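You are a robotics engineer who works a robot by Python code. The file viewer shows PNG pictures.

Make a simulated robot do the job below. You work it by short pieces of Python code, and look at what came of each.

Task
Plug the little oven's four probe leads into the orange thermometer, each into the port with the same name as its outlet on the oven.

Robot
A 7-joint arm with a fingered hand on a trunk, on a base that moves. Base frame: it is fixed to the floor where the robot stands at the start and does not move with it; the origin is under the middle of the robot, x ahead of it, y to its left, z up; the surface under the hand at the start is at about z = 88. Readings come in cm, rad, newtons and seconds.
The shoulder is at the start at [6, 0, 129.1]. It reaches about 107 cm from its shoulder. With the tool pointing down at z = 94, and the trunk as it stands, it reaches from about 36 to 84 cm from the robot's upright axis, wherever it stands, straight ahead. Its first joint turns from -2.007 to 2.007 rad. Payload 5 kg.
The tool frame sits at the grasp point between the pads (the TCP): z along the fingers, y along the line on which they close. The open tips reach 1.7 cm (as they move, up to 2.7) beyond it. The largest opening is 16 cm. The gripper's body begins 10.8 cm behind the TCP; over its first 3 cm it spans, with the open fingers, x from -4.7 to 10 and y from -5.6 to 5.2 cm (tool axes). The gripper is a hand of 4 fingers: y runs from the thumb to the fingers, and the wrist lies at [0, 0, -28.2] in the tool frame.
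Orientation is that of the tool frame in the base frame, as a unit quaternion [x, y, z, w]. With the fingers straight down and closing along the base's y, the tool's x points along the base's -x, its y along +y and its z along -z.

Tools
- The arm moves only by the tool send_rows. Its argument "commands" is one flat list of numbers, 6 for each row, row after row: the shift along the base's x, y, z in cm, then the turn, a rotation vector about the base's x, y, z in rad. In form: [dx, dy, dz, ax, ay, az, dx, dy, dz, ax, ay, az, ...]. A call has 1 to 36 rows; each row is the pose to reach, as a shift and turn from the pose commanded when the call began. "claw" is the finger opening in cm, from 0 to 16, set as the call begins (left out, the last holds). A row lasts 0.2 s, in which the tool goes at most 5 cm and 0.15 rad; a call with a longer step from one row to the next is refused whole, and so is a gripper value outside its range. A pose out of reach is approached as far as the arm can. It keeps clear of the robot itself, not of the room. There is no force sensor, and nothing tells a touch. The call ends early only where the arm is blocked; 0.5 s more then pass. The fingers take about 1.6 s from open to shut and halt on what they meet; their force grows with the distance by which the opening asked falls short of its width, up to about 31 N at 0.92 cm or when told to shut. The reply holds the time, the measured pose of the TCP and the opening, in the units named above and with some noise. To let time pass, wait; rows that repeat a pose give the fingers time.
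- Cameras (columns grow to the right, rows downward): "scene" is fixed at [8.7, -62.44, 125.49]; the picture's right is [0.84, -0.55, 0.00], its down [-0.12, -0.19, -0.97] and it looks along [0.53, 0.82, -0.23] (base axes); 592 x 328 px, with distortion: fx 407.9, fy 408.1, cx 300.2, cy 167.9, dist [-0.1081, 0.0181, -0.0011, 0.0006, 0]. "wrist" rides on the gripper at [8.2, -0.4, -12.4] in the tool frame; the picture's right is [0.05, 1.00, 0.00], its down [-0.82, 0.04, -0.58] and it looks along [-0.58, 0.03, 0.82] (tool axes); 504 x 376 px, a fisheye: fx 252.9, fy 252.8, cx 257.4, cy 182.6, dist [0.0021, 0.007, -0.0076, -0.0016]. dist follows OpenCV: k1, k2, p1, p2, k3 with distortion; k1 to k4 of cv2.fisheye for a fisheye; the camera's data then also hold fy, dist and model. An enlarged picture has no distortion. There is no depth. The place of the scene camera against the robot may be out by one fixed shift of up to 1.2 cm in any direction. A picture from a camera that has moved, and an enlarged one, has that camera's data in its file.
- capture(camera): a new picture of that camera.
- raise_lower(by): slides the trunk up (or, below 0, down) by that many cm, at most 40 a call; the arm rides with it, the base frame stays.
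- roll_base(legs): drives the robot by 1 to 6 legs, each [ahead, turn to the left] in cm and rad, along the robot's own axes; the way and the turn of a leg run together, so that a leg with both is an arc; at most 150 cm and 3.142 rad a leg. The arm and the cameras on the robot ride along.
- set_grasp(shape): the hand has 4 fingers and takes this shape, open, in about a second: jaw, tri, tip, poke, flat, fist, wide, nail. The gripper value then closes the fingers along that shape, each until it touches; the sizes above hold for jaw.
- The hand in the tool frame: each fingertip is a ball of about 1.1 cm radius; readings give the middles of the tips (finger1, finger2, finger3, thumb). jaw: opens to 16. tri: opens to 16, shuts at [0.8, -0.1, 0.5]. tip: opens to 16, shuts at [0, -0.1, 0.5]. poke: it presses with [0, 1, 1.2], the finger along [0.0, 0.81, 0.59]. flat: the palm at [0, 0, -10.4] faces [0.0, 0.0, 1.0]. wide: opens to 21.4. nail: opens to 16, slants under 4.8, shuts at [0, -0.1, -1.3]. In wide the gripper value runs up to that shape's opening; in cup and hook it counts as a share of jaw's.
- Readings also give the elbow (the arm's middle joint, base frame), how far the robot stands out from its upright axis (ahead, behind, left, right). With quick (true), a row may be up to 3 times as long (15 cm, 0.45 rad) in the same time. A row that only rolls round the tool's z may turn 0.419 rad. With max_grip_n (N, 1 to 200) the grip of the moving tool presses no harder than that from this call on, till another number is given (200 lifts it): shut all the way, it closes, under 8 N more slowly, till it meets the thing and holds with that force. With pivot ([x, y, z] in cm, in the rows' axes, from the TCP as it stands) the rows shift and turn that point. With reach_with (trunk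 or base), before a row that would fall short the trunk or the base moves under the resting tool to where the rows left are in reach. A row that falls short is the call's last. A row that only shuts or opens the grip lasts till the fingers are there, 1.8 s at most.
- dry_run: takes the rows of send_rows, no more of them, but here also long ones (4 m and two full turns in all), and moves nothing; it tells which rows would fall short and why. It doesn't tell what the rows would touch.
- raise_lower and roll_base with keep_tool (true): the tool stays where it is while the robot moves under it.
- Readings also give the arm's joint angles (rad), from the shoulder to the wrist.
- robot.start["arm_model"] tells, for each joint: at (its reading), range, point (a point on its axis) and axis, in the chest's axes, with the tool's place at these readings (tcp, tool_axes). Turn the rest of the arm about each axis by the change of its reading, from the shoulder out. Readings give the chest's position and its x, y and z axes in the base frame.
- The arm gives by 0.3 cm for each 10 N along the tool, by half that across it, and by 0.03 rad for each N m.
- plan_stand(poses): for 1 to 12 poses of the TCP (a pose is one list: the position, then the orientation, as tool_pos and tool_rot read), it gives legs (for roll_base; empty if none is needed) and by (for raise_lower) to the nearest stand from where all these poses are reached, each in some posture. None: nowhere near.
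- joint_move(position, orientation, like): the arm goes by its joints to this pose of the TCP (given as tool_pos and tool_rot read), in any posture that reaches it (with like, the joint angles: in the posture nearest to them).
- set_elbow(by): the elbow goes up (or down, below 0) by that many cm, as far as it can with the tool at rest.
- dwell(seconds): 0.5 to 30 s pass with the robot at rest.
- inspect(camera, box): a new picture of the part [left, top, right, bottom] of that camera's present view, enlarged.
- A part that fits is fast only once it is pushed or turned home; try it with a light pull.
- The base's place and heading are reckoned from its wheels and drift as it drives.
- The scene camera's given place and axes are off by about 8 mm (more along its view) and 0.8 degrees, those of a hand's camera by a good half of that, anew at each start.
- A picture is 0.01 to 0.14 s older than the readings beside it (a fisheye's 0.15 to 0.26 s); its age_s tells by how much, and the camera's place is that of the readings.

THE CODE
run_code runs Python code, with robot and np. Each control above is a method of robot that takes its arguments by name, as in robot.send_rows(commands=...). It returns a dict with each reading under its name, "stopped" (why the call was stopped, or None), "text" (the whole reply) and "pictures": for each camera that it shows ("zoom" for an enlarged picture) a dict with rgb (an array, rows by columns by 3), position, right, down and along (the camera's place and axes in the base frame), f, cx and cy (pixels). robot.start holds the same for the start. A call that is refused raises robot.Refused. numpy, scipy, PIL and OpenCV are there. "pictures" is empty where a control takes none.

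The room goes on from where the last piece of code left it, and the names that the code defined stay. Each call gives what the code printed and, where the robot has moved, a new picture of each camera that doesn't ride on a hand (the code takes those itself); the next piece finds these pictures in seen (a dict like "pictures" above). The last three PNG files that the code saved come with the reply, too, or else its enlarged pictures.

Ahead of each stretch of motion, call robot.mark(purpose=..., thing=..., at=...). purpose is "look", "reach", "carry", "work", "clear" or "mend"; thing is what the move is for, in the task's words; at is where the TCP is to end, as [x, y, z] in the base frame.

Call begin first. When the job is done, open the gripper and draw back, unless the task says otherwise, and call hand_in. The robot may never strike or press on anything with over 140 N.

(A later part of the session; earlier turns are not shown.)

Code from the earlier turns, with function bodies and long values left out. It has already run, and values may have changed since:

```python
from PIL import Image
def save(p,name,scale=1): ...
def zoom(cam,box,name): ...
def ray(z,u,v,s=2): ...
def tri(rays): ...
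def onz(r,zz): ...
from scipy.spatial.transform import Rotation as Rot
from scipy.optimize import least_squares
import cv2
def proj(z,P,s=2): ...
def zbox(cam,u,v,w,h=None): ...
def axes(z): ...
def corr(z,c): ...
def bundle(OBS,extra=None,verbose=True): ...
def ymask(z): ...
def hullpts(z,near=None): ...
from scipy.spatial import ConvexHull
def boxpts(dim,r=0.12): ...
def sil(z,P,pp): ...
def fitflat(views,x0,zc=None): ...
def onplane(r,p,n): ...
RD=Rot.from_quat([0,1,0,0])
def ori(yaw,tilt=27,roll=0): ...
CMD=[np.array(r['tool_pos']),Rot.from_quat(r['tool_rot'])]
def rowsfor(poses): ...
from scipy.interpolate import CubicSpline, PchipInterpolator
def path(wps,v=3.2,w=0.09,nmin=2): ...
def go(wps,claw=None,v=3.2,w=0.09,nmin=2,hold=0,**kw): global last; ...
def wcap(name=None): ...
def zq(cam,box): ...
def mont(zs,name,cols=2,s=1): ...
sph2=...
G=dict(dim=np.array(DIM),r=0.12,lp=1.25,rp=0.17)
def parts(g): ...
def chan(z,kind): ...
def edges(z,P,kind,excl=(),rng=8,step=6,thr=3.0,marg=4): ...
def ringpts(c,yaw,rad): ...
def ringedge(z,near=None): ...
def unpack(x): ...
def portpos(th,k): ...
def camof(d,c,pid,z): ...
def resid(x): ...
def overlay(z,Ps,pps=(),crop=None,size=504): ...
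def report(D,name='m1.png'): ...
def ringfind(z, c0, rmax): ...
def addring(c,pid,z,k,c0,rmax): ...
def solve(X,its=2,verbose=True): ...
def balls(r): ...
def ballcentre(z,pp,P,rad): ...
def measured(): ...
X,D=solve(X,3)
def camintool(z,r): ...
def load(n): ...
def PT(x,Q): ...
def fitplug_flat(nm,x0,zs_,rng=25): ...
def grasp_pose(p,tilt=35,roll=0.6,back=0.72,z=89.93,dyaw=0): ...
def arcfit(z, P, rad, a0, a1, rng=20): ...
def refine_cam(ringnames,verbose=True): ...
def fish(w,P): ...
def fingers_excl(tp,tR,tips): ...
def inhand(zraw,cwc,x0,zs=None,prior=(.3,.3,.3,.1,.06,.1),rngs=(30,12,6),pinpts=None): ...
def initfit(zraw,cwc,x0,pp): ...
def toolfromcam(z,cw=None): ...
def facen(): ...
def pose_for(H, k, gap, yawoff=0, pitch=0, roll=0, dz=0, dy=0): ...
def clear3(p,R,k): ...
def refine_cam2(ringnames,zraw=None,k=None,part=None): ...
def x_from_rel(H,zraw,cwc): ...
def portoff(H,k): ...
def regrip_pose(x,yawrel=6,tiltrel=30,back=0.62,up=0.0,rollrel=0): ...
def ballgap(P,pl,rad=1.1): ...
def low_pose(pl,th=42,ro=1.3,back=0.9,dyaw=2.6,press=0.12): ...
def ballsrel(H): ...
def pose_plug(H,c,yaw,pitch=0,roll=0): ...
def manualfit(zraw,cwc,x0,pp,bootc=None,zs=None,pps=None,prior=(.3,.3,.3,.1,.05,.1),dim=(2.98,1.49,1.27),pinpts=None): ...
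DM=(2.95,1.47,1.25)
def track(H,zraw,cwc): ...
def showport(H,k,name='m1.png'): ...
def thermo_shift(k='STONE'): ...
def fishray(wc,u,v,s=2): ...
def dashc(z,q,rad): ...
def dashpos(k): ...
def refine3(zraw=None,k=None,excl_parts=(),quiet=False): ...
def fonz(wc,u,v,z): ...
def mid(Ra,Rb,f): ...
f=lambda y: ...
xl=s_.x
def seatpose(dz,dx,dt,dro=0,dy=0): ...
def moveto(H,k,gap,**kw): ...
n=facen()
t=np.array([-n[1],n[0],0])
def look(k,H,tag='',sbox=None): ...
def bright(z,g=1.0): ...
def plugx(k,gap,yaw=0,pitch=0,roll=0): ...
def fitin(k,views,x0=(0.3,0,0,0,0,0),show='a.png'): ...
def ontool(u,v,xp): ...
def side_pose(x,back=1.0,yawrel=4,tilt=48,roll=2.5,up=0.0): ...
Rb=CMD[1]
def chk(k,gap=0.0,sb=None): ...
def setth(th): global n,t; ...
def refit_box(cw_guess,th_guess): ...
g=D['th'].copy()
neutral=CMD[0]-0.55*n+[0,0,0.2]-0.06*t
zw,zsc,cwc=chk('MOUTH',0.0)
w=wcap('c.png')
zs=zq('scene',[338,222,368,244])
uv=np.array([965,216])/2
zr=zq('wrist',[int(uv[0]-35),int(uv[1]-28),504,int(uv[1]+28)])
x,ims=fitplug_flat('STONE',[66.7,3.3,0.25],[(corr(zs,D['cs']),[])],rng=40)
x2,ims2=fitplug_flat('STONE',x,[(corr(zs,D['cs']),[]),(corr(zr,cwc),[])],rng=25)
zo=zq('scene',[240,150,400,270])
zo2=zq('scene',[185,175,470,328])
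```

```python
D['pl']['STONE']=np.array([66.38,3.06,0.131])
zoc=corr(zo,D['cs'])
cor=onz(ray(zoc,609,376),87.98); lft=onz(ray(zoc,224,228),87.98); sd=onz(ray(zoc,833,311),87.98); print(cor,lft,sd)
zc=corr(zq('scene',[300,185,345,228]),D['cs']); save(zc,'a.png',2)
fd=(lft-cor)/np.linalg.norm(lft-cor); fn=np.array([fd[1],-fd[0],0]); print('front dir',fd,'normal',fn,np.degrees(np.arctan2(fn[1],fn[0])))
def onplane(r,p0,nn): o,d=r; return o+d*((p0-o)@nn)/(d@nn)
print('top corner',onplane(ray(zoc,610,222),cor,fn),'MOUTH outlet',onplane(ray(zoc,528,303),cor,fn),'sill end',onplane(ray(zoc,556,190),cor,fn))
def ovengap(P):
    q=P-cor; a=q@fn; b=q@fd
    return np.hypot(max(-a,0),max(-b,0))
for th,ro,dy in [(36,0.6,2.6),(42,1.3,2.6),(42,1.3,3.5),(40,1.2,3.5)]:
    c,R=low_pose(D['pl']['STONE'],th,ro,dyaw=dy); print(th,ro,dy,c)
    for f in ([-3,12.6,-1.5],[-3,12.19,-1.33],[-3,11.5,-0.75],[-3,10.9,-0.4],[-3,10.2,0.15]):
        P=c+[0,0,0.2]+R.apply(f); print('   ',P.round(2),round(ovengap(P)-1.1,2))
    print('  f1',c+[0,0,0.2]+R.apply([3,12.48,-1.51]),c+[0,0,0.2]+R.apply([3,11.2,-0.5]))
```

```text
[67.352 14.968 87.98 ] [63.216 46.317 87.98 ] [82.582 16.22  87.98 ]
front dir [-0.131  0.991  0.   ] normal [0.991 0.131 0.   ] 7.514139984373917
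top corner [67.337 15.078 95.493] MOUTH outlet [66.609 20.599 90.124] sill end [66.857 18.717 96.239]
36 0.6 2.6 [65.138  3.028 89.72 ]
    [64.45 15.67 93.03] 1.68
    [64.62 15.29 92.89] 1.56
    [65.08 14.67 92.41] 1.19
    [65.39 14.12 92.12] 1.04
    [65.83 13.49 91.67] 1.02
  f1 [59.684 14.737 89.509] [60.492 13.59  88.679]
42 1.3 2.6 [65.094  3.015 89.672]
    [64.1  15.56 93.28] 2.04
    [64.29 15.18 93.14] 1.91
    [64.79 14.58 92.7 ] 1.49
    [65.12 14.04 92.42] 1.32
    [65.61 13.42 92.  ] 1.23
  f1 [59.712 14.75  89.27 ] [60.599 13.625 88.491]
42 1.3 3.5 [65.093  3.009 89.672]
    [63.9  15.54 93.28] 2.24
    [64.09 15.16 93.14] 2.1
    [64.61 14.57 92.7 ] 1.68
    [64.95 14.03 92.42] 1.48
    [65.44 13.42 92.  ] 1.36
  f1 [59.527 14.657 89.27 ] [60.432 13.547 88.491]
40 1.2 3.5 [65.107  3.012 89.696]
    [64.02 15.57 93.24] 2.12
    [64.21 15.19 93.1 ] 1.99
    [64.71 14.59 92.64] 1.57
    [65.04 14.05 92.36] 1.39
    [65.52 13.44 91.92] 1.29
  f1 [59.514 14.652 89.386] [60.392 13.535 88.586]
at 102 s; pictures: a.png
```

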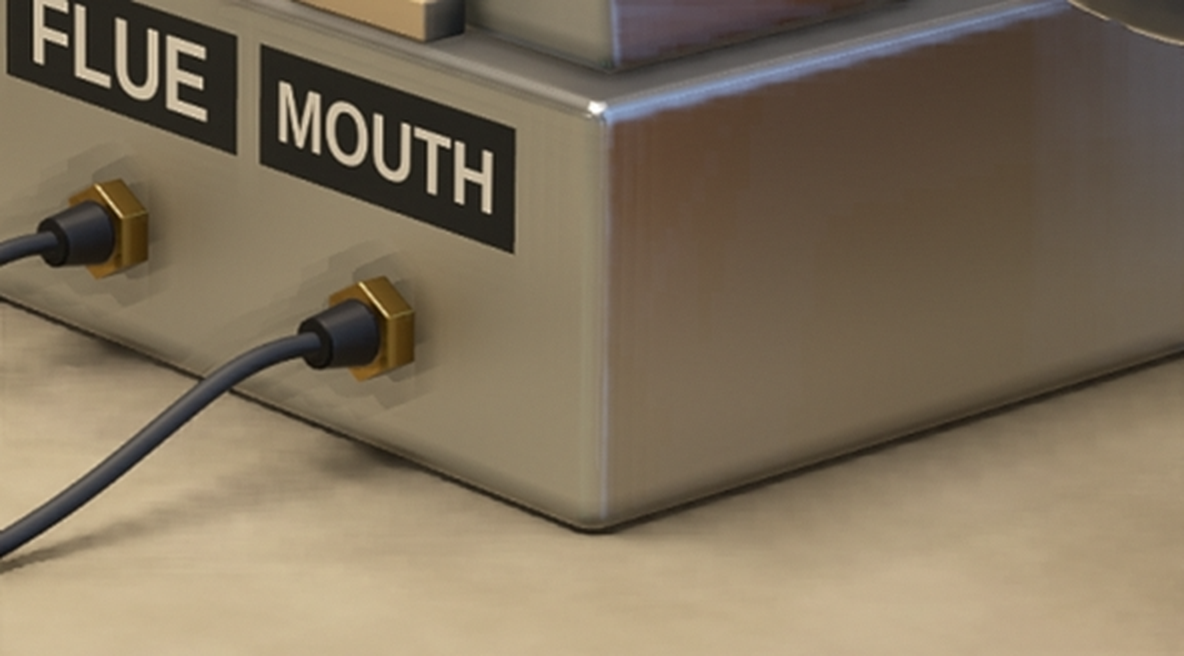

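```python
cS,RSt=low_pose(D['pl']['STONE'],36,2.0,back=0.85,dyaw=2.8); print(cS)
c=CMD[0].copy(); R0=CMD[1]
robot.mark(purpose='reach',thing='STONE plug',at=[float(v) for v in cS])
wps=[(c-0.15*n+[0,0,0.3],R0),(c-0.6*n+[0,0,2.4],R0),(np.array([68.6,-5.8,95.4]),mid(R0,RSt,0.55)),(np.array([65.2,1.6,93.6]),RSt),(cS+[-0.05,0,1.9],RSt),(cS+[-0.05,0,0.8],RSt)]
ps=[(c,R0)]+path(wps,2.4,0.09,2); ps+=[ps[-1]]*2
last=robot.send_rows(commands=rowsfor(ps),claw=2.9); CMD[0]=np.array(ps[-1][0]); CMD[1]=ps[-1][1]
print(len(ps),last['stopped'],last['tool_pos'],np.array(last['tool_pos'])-CMD[0],last['opening'],last['fingertips'])
w=wcap('b.png')
cwc=refine3()
zr=zq('wrist',[225,120,295,190]); zw=corr(zr,cwc); tp,tR=toolfromcam(zw)
x,im=fitplug_flat('STONE',D['pl']['STONE'],[(zw,[])]); Image.fromarray(im[0]).save('a.png')
print('tool by vision',tp,tp-CMD[0],np.degrees((tR*CMD[1].inv()).as_rotvec()))
Rz=Rot.from_euler('z',x[2])
for i in (3,1): print(i,Rz.inv().apply(tp+tR.apply(last['fingertips'][i])-[x[0],x[1],88.605]))
print('shut line',[Rz.inv().apply(tp+tR.apply(q)-[x[0],x[1],88.605]) for q in ([-0.08,-1.95,0.4],[-0.02,1.8,0.62])])
save(zq('scene',[385,205,450,245]),'c.png',2)
```

```text
[65.189  3.022 89.781]
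16 None [65.17, 3.14, 90.51] [ 0.031  0.118 -0.071] 2.67 [[2.97, 12.39, -1.42], [-0.04, 2.46, 0.74], [-2.97, 12.12, -1.19], [0.08, -2.74, 0.48]]
cam dp [ 0.005 -0.188  0.081 -0.     0.    -0.   ] dashes 8 [0.   0.01 0.01 0.01 0.01 0.   0.   0.01] [('FLUE', 181, 0.5), ('MOUTH', 27, 0.54), ('STONE', 128, 0.47)]
STONE [66.438  3.082  0.123] yaw deg 7.032517695131722 1.2636128890246685 [184]
tool by vision [65.146  2.944 90.455] [ 0.006 -0.078 -0.126] [ 0.201 -0.318 -0.026]
3 [-0.925 -2.684  1.314]
1 [-0.97   2.524  1.37 ]
shut line [array([-0.888, -1.897,  1.503]), array([-1.02 ,  1.857,  1.43 ])]
at 106 s; pictures: scene, b.png, a.png, c.png
```

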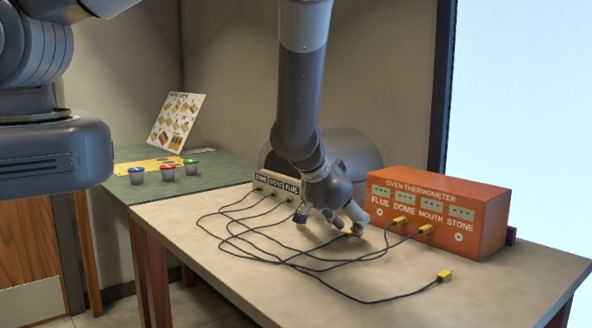

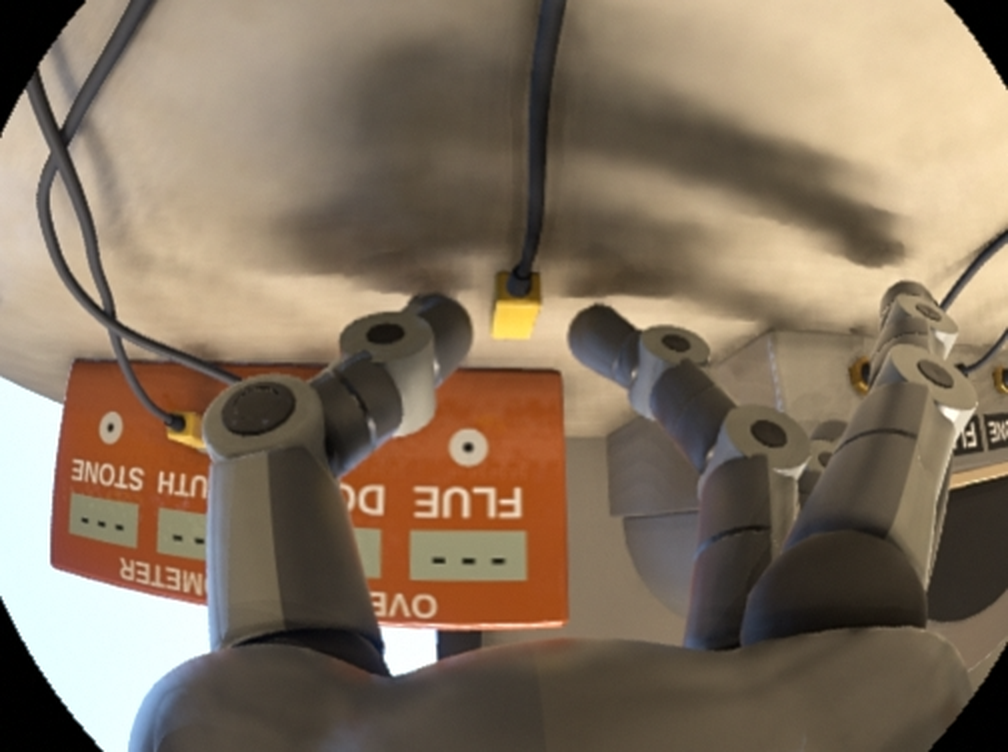

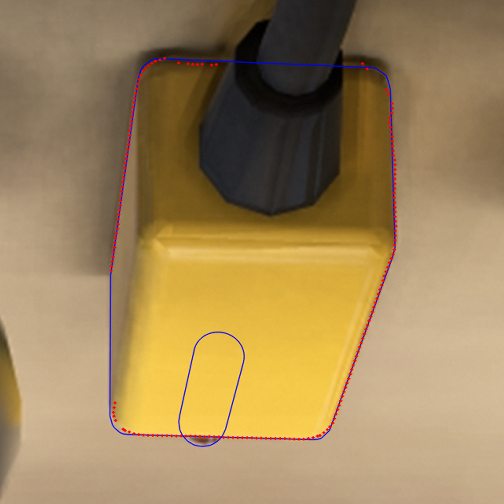

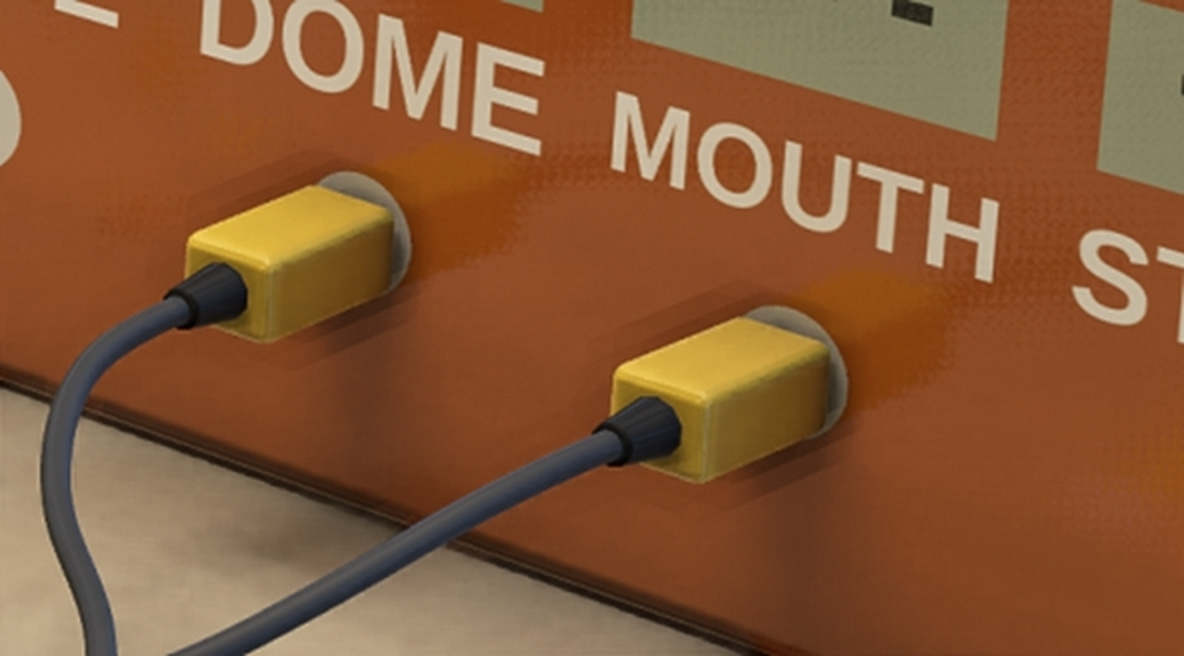

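```python
D['pl']['STONE']=x.copy()
p=CMD[0]+[0.12,0.08,-0.78]
go([(p,RSt)],v=0.8)
go([(CMD[0],RSt)],claw=1.0,max_grip_n=5,nmin=1,hold=3)
robot.mark(purpose='carry',thing='STONE plug',at=[65.9,-22.3,92.0])
go([(CMD[0]+[0,0,1.2],RSt),(CMD[0]+[-0.05,-0.3,2.6],RSt)],v=0.8,hold=2)
zr=zq('wrist',[215,120,305,210]); save(zr,'b.png',2)
zs=zq('scene',[325,200,385,250]); save(zs,'c.png',2)
w=wcap('a.png')
```

```text
2 rows t 107.3 stopped None pos [65.33, 2.94, 90.06] err [ 0.071 -0.162  0.259] roterr deg [-0.239 -0.49   0.02 ] open 2.8 tips [[2.97, 12.39, -1.42], [-0.04, 2.46, 0.74], [-2.97, 12.12, -1.19], [-0.04, -2.54, 0.4]]
4 rows t 109.2 stopped None pos [65.3, 2.95, 90.1] err [ 0.041 -0.152  0.299] roterr deg [ 0.107 -0.313  0.013] open 1.26 tips [[3.07, 10.8, -0.34], [-0.04, 1.31, 0.54], [-3.0, 10.39, -0.04], [-0.02, -2.14, 0.4]]
8 rows t 111.3 stopped None pos [65.29, 2.89, 92.35] err [ 0.081  0.088 -0.051] roterr deg [ 0.172 -0.201  0.161] open 1.22 tips [[3.0, 11.3, -0.48], [0.05, 1.45, 0.62], [-2.97, 10.94, -0.45], [-0.07, -1.98, 0.47]]
at 111 s; pictures: scene, b.png, c.png, a.png
```

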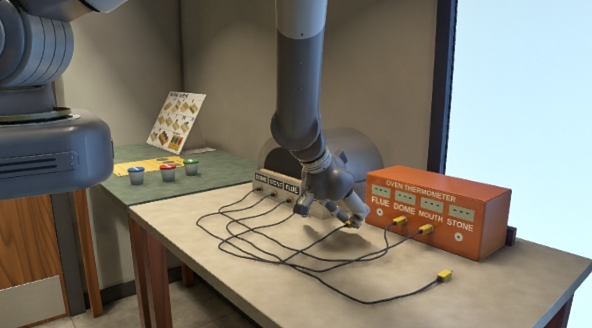

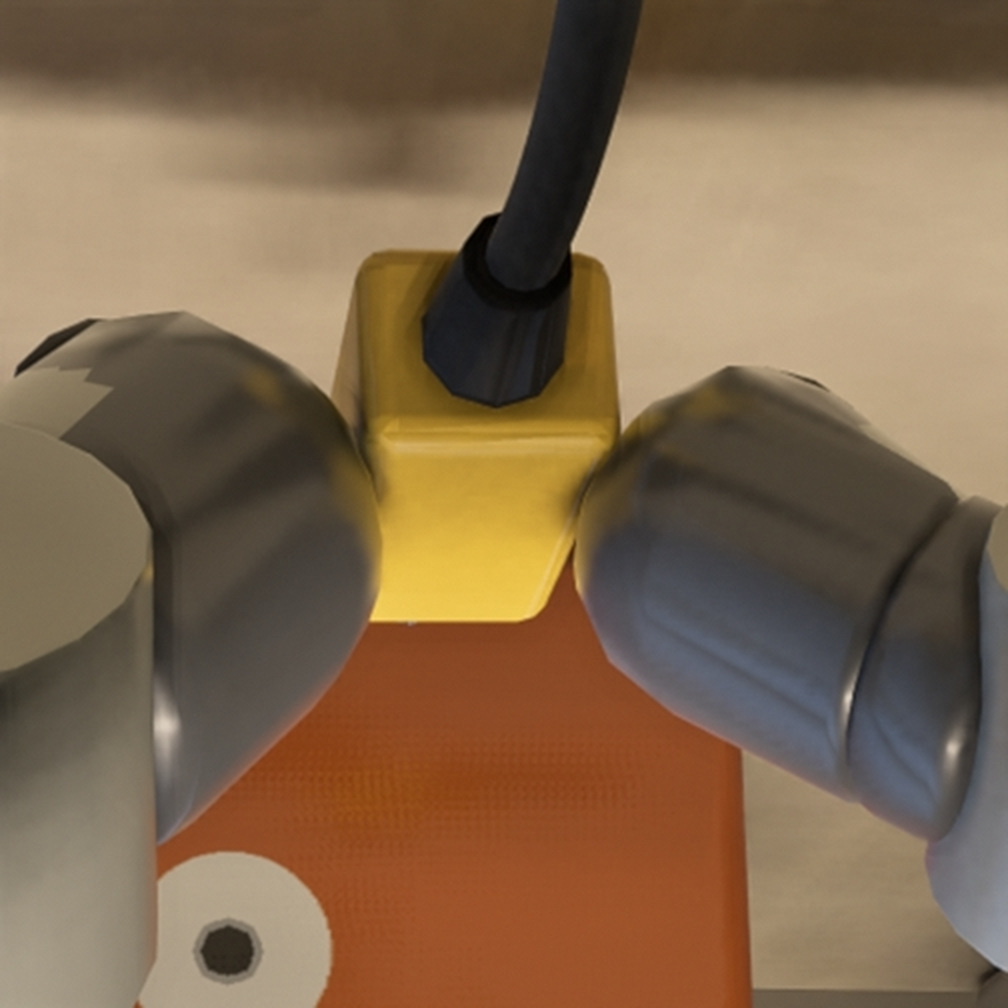

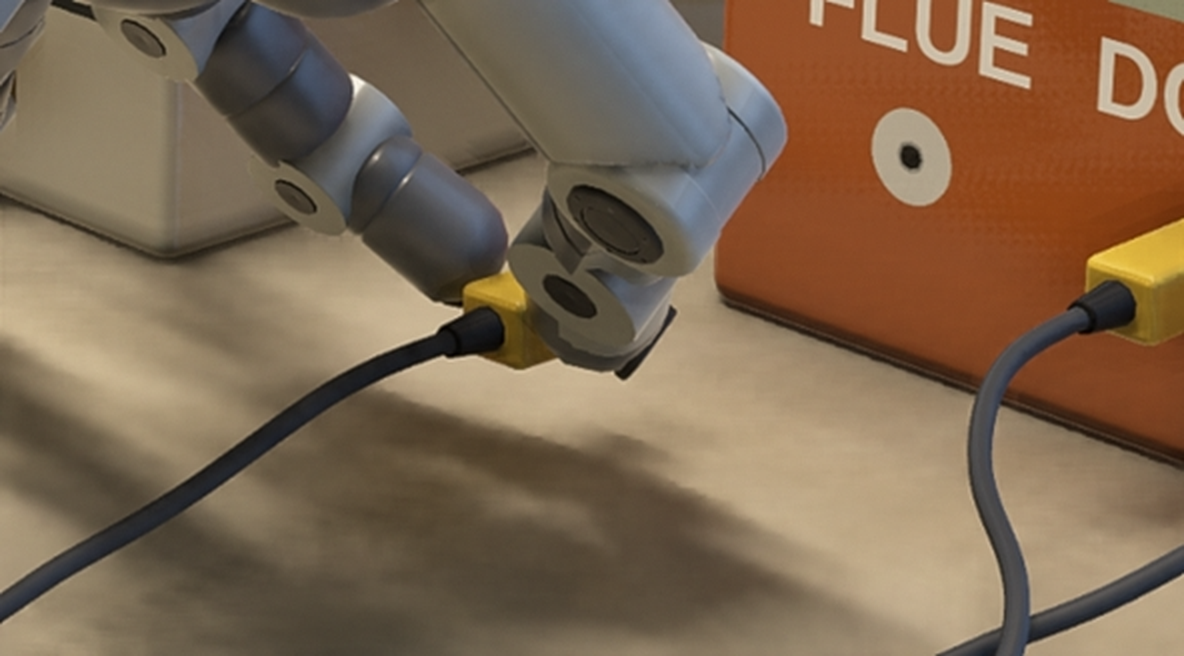

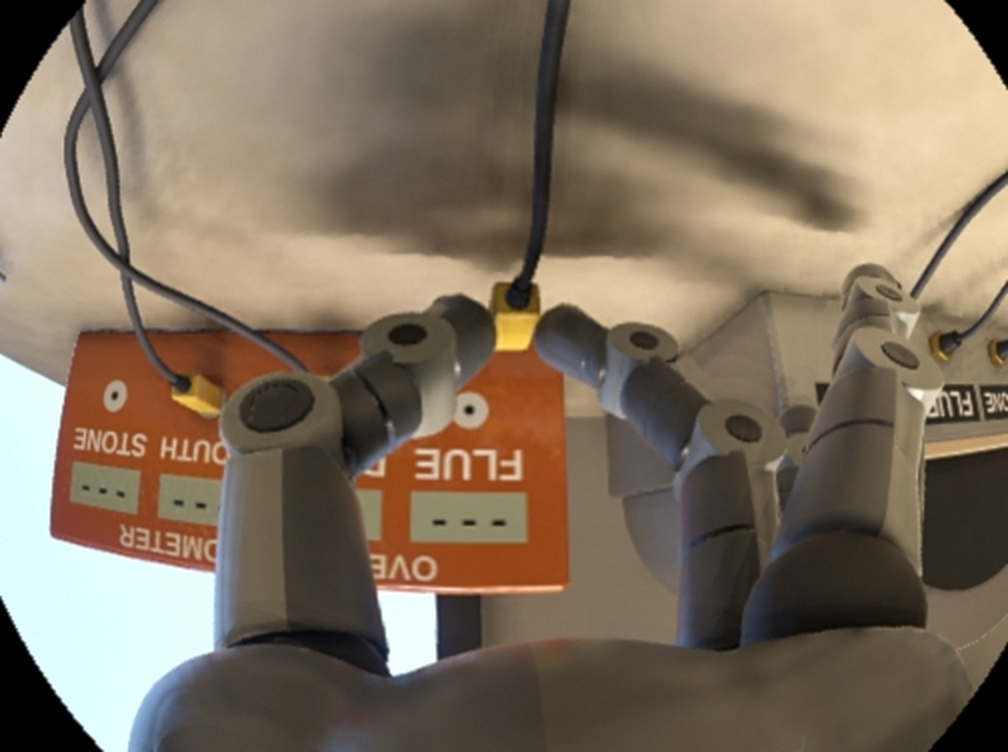

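```python
cwc=refine3()
pp=[(385,251),(440,251),(585,256),(609,285),(616,380),(356,285),(336,380),(390,622),(460,622),(520,621),(562,568),(364,261),(603,264),(542,612)]
H=manualfit(zr,cwc,[66.4,2.8,90.9,0.12,0,0],pp,bootc=[(494,338),(517,256)],dim=DM,zs=corr(zs,D['cs']),pps=[(464,290),(463,310),(485,279),(495,359),(520,367),(545,360)]); ballsrel(H)
mont([H['ims'][0][200:700,250:750],H['ims'][1][100:600,250:750]],'a.png')
wc=corr(w,cwc); zo3=zq('scene',[270,205,450,305]); zo3c=corr(zo3,D['cs']); save(zo3,'b.png',2)
def tri(r1,r2):
    (o1,d1),(o2,d2)=r1,r2; a=np.linalg.lstsq(np.c_[d1,-d2],o2-o1,rcond=None)[0]; A=o1+a[0]*d1; B=o2+a[1]*d2; return (A+B)/2,np.linalg.norm(A-B)
z2c=corr(zo2,D['cs'])
def along_poly(poly,n=200):
    poly=np.array(poly,float); s=np.r_[0,np.cumsum(np.linalg.norm(np.diff(poly,axis=0),axis=1))]; u=np.linspace(0,s[-1],n); return np.c_[PchipInterpolator(s,poly[:,0])(u),PchipInterpolator(s,poly[:,1])(u)]
for nm,wp,sp in [('MOUTH',[(160,372),(135,330),(122,265),(108,150),(95,85),(75,10)],[(965,236),(900,272),(835,303),(770,324),(712,350),(640,378),(565,398),(500,388),(430,368)]),
                 ('DOME',[(280,348),(240,322),(128,268),(72,190),(75,120),(100,70),(150,10)],[(838,250),(828,275),(829,305),(818,327),(770,347),(712,351),(600,355),(510,330)])]:
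    S=along_poly(sp)
    for u,v in wp:
        c=[tri(fishray(wc,u,v),ray(z2c,*q)) for q in S]; b=min(c,key=lambda e:e[1]); print(nm,b[0].round(1),round(b[1],2))
```

```text
cam dp [-0.108 -0.192 -0.134  0.     0.     0.001] dashes 8 [0.01 0.01 0.01 0.01 0.01 0.   0.   0.01] [('FLUE', 137, 0.53), ('MOUTH', 43, 0.74), ('STONE', 129, 0.44)]
plug [66.549  2.953 90.853] yaw,pitch,roll [ 5.02  -1.069 -2.697] +- [0.198 0.308 0.447] res [-0.  1. -2.  0. -1.  0.  0. -0.  0. -1.  0. -1. -1.  0. -1.  1.  0.  3.  0.  1. -2. -0. -1. -1.  1.  1. -0. -0. -1. -1. -1.  2.  1.] tip [69.402  3.204 90.906]
tool by vision [65.222  2.895 92.287] vs cmd [ 0.013  0.093 -0.114] [ 0.139 -0.201  0.11 ]
in tool [-0.218 -0.235  1.928] [-173.47   -34.777  171.357] tip in tool [-2.556 -0.503  3.563]
thumb, finger in plug frame [-0.789 -1.915  0.951] [-1.122  1.503  1.052]
MOUTH [ 71.3 -11.4  92.2] 0.01
MOUTH [ 68.1 -11.2  91.5] 0.05
MOUTH [ 64.9 -10.5  90.5] 0.04
MOUTH [60.3 -9.1 89.5] 0.03
MOUTH [58.3 -8.8 89.1] 0.01
MOUTH [56.2 -8.8 88.9] 0.06
DOME [69.8 -5.6 90.9] 0.85
DOME [68.3 -6.8 91. ] 0.05
DOME [ 64.6 -10.   90.8] 0.02
DOME [ 61.7 -11.1  89.7] 0.02
DOME [ 59.3 -10.   89.2] 0.0
DOME [58.1 -8.7 88.9] 0.02
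DOME [56.8 -7.  88.5] 0.01
at 111 s; pictures: a.png, b.png
```

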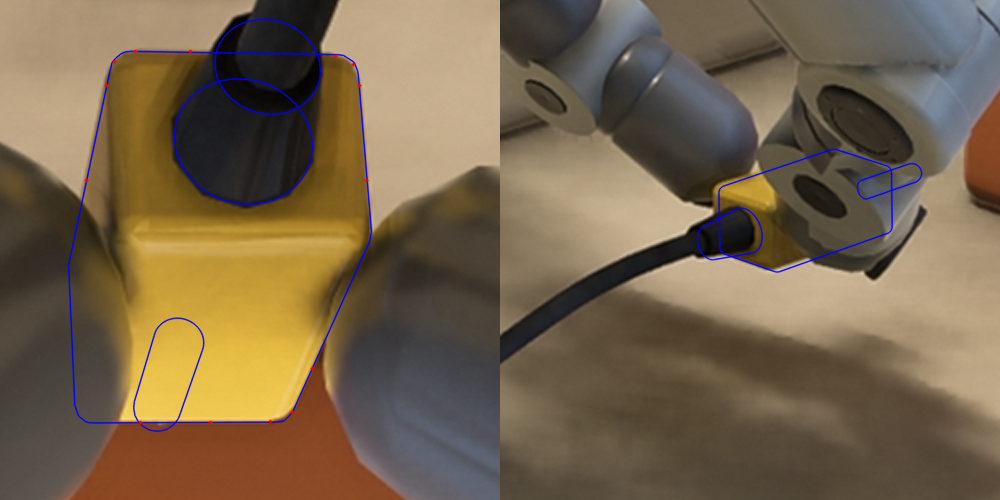

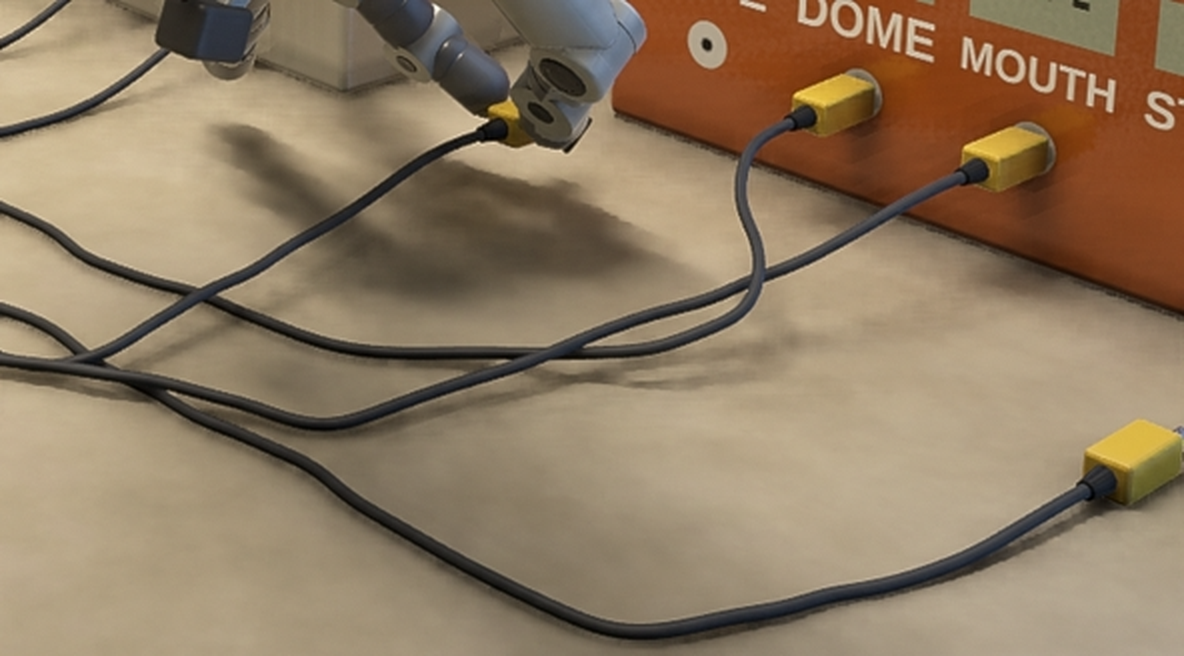

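```python
uv=zq('scene',[425,258,465,292]); xf,im=fitplug_flat('FLUE',xl,[(corr(uv,D['cs']),[])]); D['pl']['FLUE']=xf
axF=np.array([np.cos(xf[2]),np.sin(xf[2]),0]); pinchpt=np.array([xf[0],xf[1],90.45])-0.7*axF
yw=-9.0; cen=pinchpt+0.95*np.array([np.cos(np.radians(yw)),np.sin(np.radians(yw)),0])
pS,RS=pose_plug(H,cen,yw,0,1.0); pS=pS+[-0.03,-0.03,0.15]; print(pS,np.degrees((RS*RD.inv()).as_euler('ZXY')))
R0=CMD[1]
wps=[(np.array([64.6,-1.0,93.6]),mid(R0,RS,0.25)),(np.array([64.3,-10.0,94.1]),mid(R0,RS,0.7)),(np.array([65.4,-20.3,93.9]),RS),(pS+[0,0,0.7],RS),(pS,RS)]
for p,R in wps: print(p,'f1',(p+R.apply(last['fingertips'][0])).round(1))
robot.mark(purpose='carry',thing='STONE plug',at=[float(v) for v in pS])
go(wps,v=2.5,hold=2)
zr=zq('wrist',[215,110,305,200]); save(zr,'b.png',2)
zs=zq('scene',[415,245,475,295]); save(zs,'c.png',2)
w=wcap('a.png')
```

```text
FLUE [ 67.115 -22.314   0.125] yaw deg 7.188540470723498 0.923599586739171 [114]
[ 66.04  -22.412  92.06 ] [ -3.612   5.882 -35.505]
[64.6 -1.  93.6] f1 [60.6 10.  92.8]
[ 64.3 -10.   94.1] f1 [61.5  1.3 93.7]
[ 65.4 -20.3  93.9] f1 [63.4 -8.8 93.7]
[ 66.04  -22.412  92.76 ] f1 [ 64.  -10.9  92.6]
[ 66.04  -22.412  92.06 ] f1 [ 64.  -10.9  91.9]
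17 rows t 115.2 stopped None pos [66.08, -22.15, 92.1] err [0.04  0.262 0.04 ] roterr deg [-0.31  -0.23   0.087] open 0.9 tips [[2.94, 11.01, -0.38], [0.07, 1.17, 0.54], [-2.97, 10.94, -0.45], [0.01, -1.72, 0.36]]
at 115 s; pictures: scene, b.png, c.png, a.png
```

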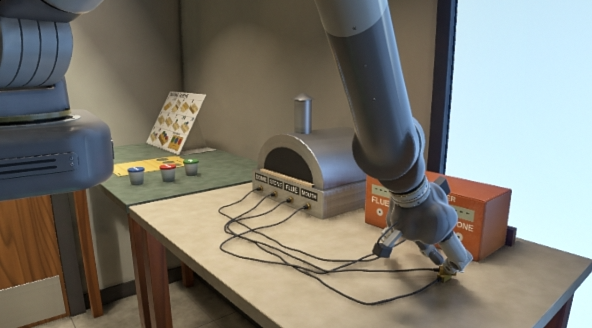

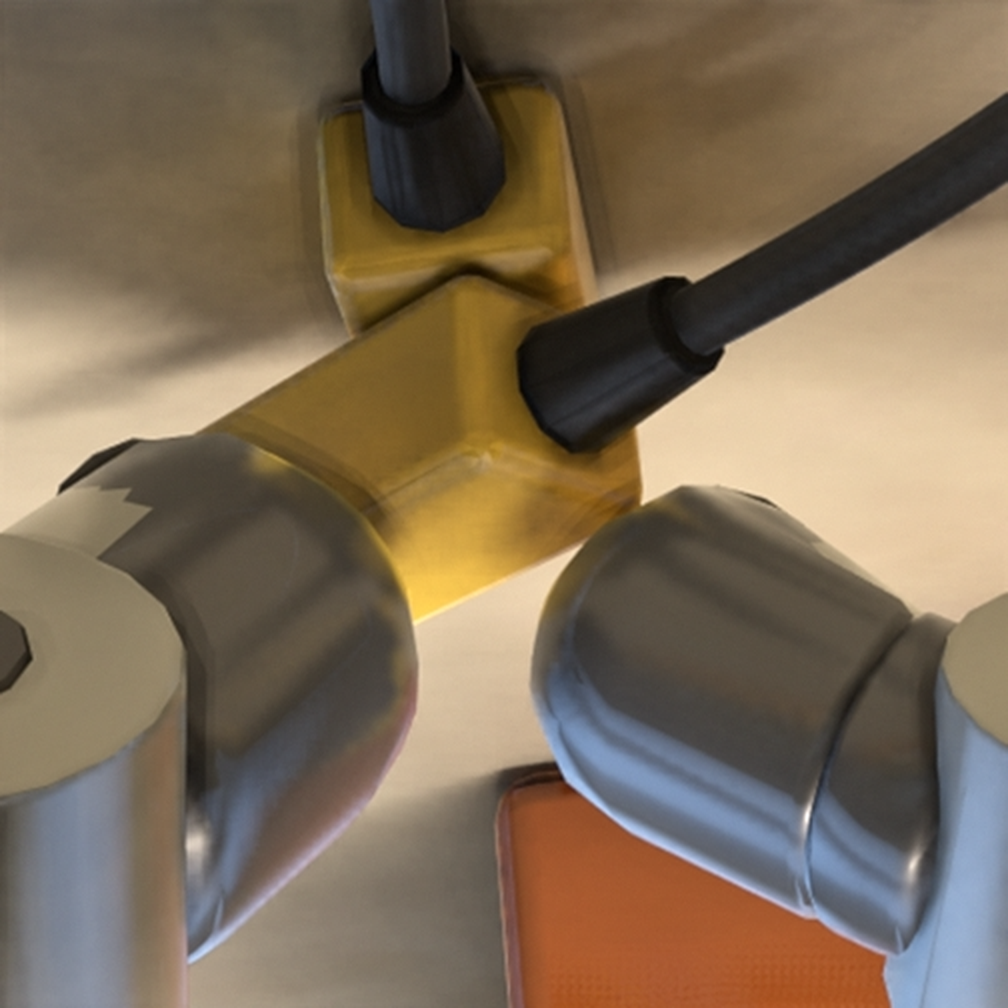

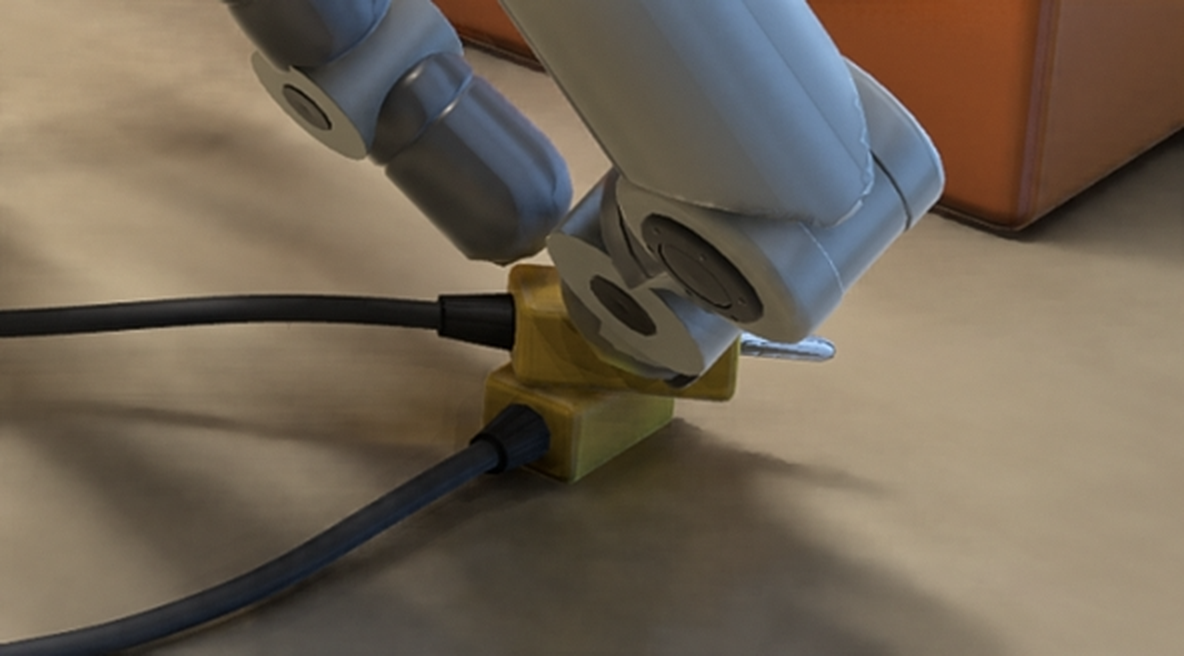

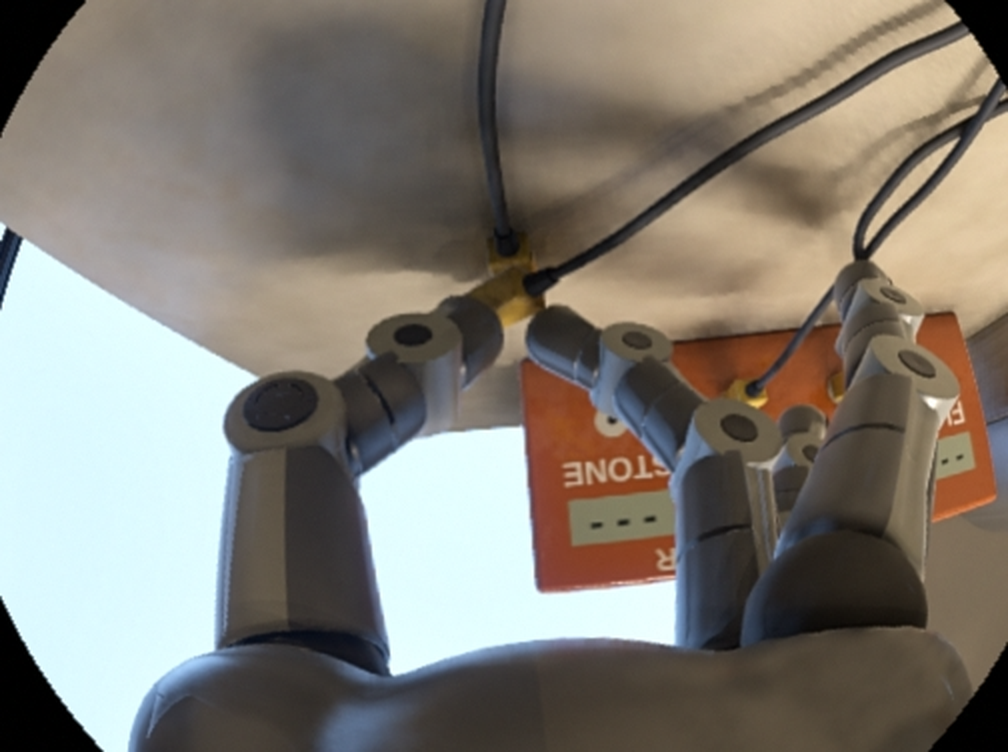

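```python
cwc=refine3(); zw=corr(zr,cwc); zs=zq('scene',[432,257,472,291]); zsc=corr(zs,D['cs']); 
Image.fromarray(bright(zs,1.5)).save('a.png')
zr2=zq('wrist',[222,108,292,178]); Image.fromarray(bright(zr2,1.5)).save('b.png')
tp,tR=toolfromcam(zw); print(tp,tp-CMD[0]); 
for i in range(4): print(tp+tR.apply(last['fingertips'][i]))
```

```text
cam dp [-0.14  -0.058  0.015 -0.002  0.002 -0.   ] dashes 5 [0.01 0.01 0.01 0.01 0.  ] [('DOME', 43, 0.49), ('STONE', 88, 0.36)]
[ 65.987 -22.392  91.887] [-0.053  0.02  -0.173]
[ 64.052 -11.16   91.552]
[ 66.318 -21.199  91.524]
[ 68.77  -11.857  95.044]
[ 66.088 -24.084  91.423]
at 115 s; pictures: a.png, b.png
```

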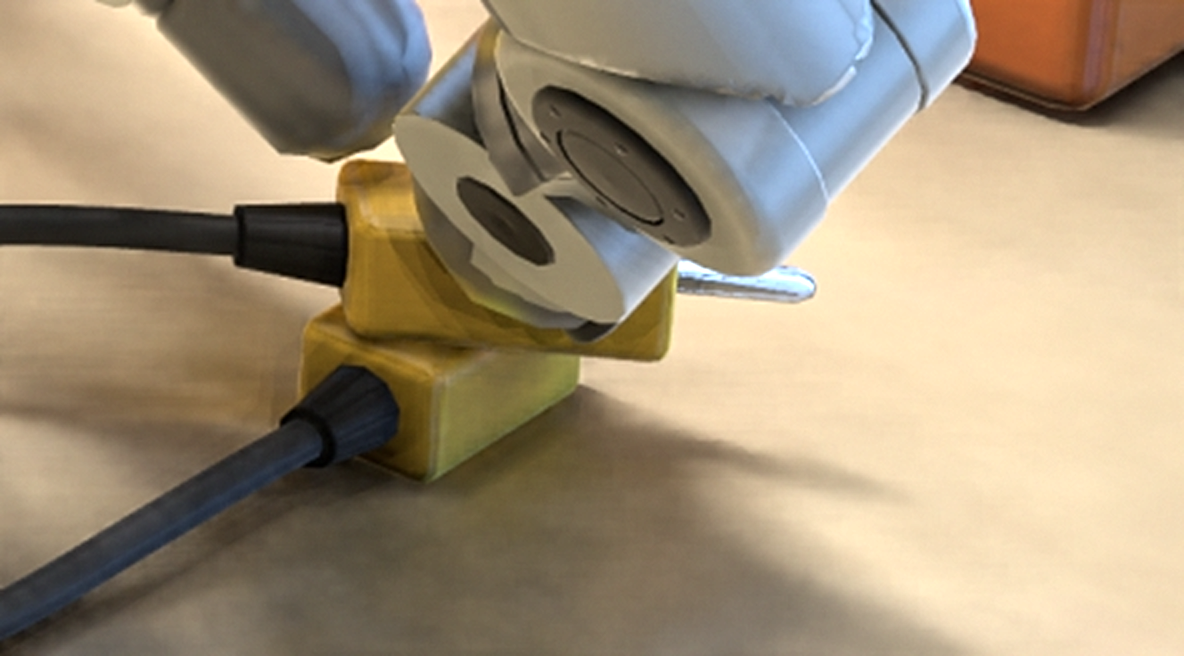

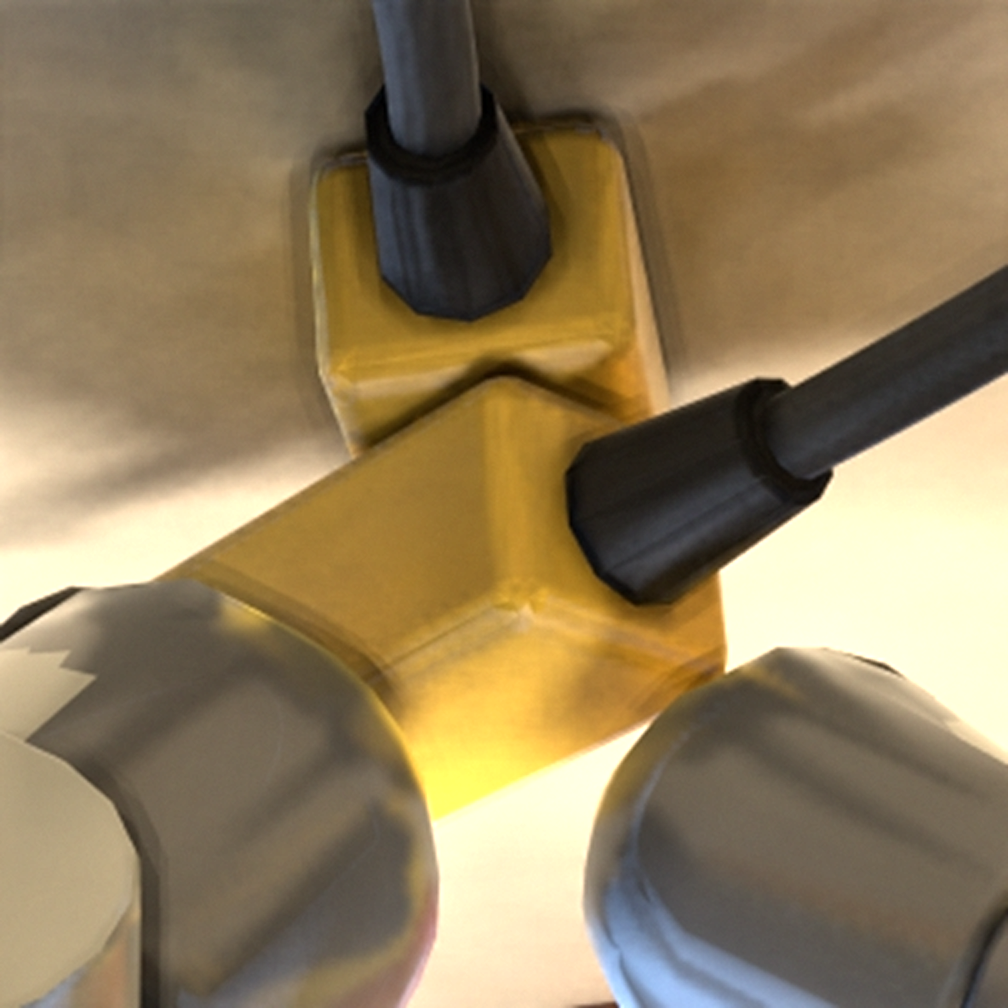

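```python
zw2=corr(zr2,cwc)
ppw=np.array([(180,568),(280,503),(400,425),(500,377),(600,410),(722,590),(725,660),(600,745),(450,813)],float)
pps=np.array([(337,185),(345,310),(365,335),(450,343),(600,357),(655,361),(671,345),(676,280),(360,160),(400,163)],float)
pinp=np.array([(700,295),(790,303),(816,287),(790,267)],float)
body=boxpts(DM); pin=parts(G)[1]
def f(y):
    return np.r_[sil(zw2,PT(y,body),ppw)/3,sil(zsc,PT(y,body),pps)/3,sil(zsc,PT(y,pin),pinp)/3,(proj(zsc,PT(y,np.array([[-2.38,0,0]])))[0]-[238,236])/4]
s_=least_squares(f,[67.0,-22.8,89.86,np.radians(-40),0,0],loss='soft_l1'); xT=s_.x; print(xT[:3],np.degrees(xT[3:]),s_.fun.round(1))
ppl=np.array([(312,200),(318,350),(345,435),(330,165),(570,126),(622,160),(655,350)],float); ppls=np.array([(302,345),(299,400),(400,475),(440,478),(560,400),(579,375),(325,312)],float)
fl=lambda y:np.r_[sil(zw2,PT(np.r_[y[:2],88.605,y[2],0,0],body),ppl),sil(zsc,PT(np.r_[y[:2],88.605,y[2],0,0],body),ppls)]/3
s2=least_squares(fl,xf,loss='soft_l1'); xF=np.r_[s2.x[:2],88.605,s2.x[2],0,0]; print(xF,np.degrees(xF[3]),s2.fun.round(1))
Image.fromarray(overlay(zw2,[PT(xT,body),PT(xF,body)],[ppw,ppl])).save('a.png'); Image.fromarray(overlay(zsc,[PT(xT,body),PT(xT,pin),PT(xF,body)],[pps,ppls])).save('b.png')
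def topview(items,c=(67,-22.5),S=80,name='c.png'):
    im=np.full((900,900,3),255,np.uint8); m=lambda P:np.c_[450-(np.atleast_2d(P)[:,1]-c[1])*S,450-(np.atleast_2d(P)[:,0]-c[0])*S]
    for P,col in items:
        q=m(P); cv2.polylines(im,[q[ConvexHull(q).vertices].astype(np.int32)],True,col,2,cv2.LINE_AA)
    Image.fromarray(im).save(name)
bt=parts(G)[2]
topview([(PT(xT,q),(255,0,0)) for q in (body,pin,bt)]+[(PT(xF,q),(0,0,255)) for q in (body,pin,bt)]+[(tp+tR.apply(last['fingertips'][i])+sph2*r,(0,150,0)) for i,r in ((1,1.1),(3,1.25))])
```

```text
[ 67.07  -22.928  89.931] [-43.693   0.208  -2.303] [-1.7 -0.5  0.9 -0.1  0.9  0.4 -1.5  0.7 -0.9  0.3  0.3 -0.2 -0.1  0.2 -0.1  0.5  0.   0.2  0.3  0.1  0.2  1.5 -0.2  2.7  0.4]
[ 67.167 -22.325  88.605   0.129   0.      0.   ] 7.371663648048591 [-0.2  0.8 -0.2 -1.5 -0.1  0.3 -1.3  0.9  0.2  0.5  0.3 -0.2 -1.  -0.4]
at 115 s; pictures: a.png, b.png, c.png
```

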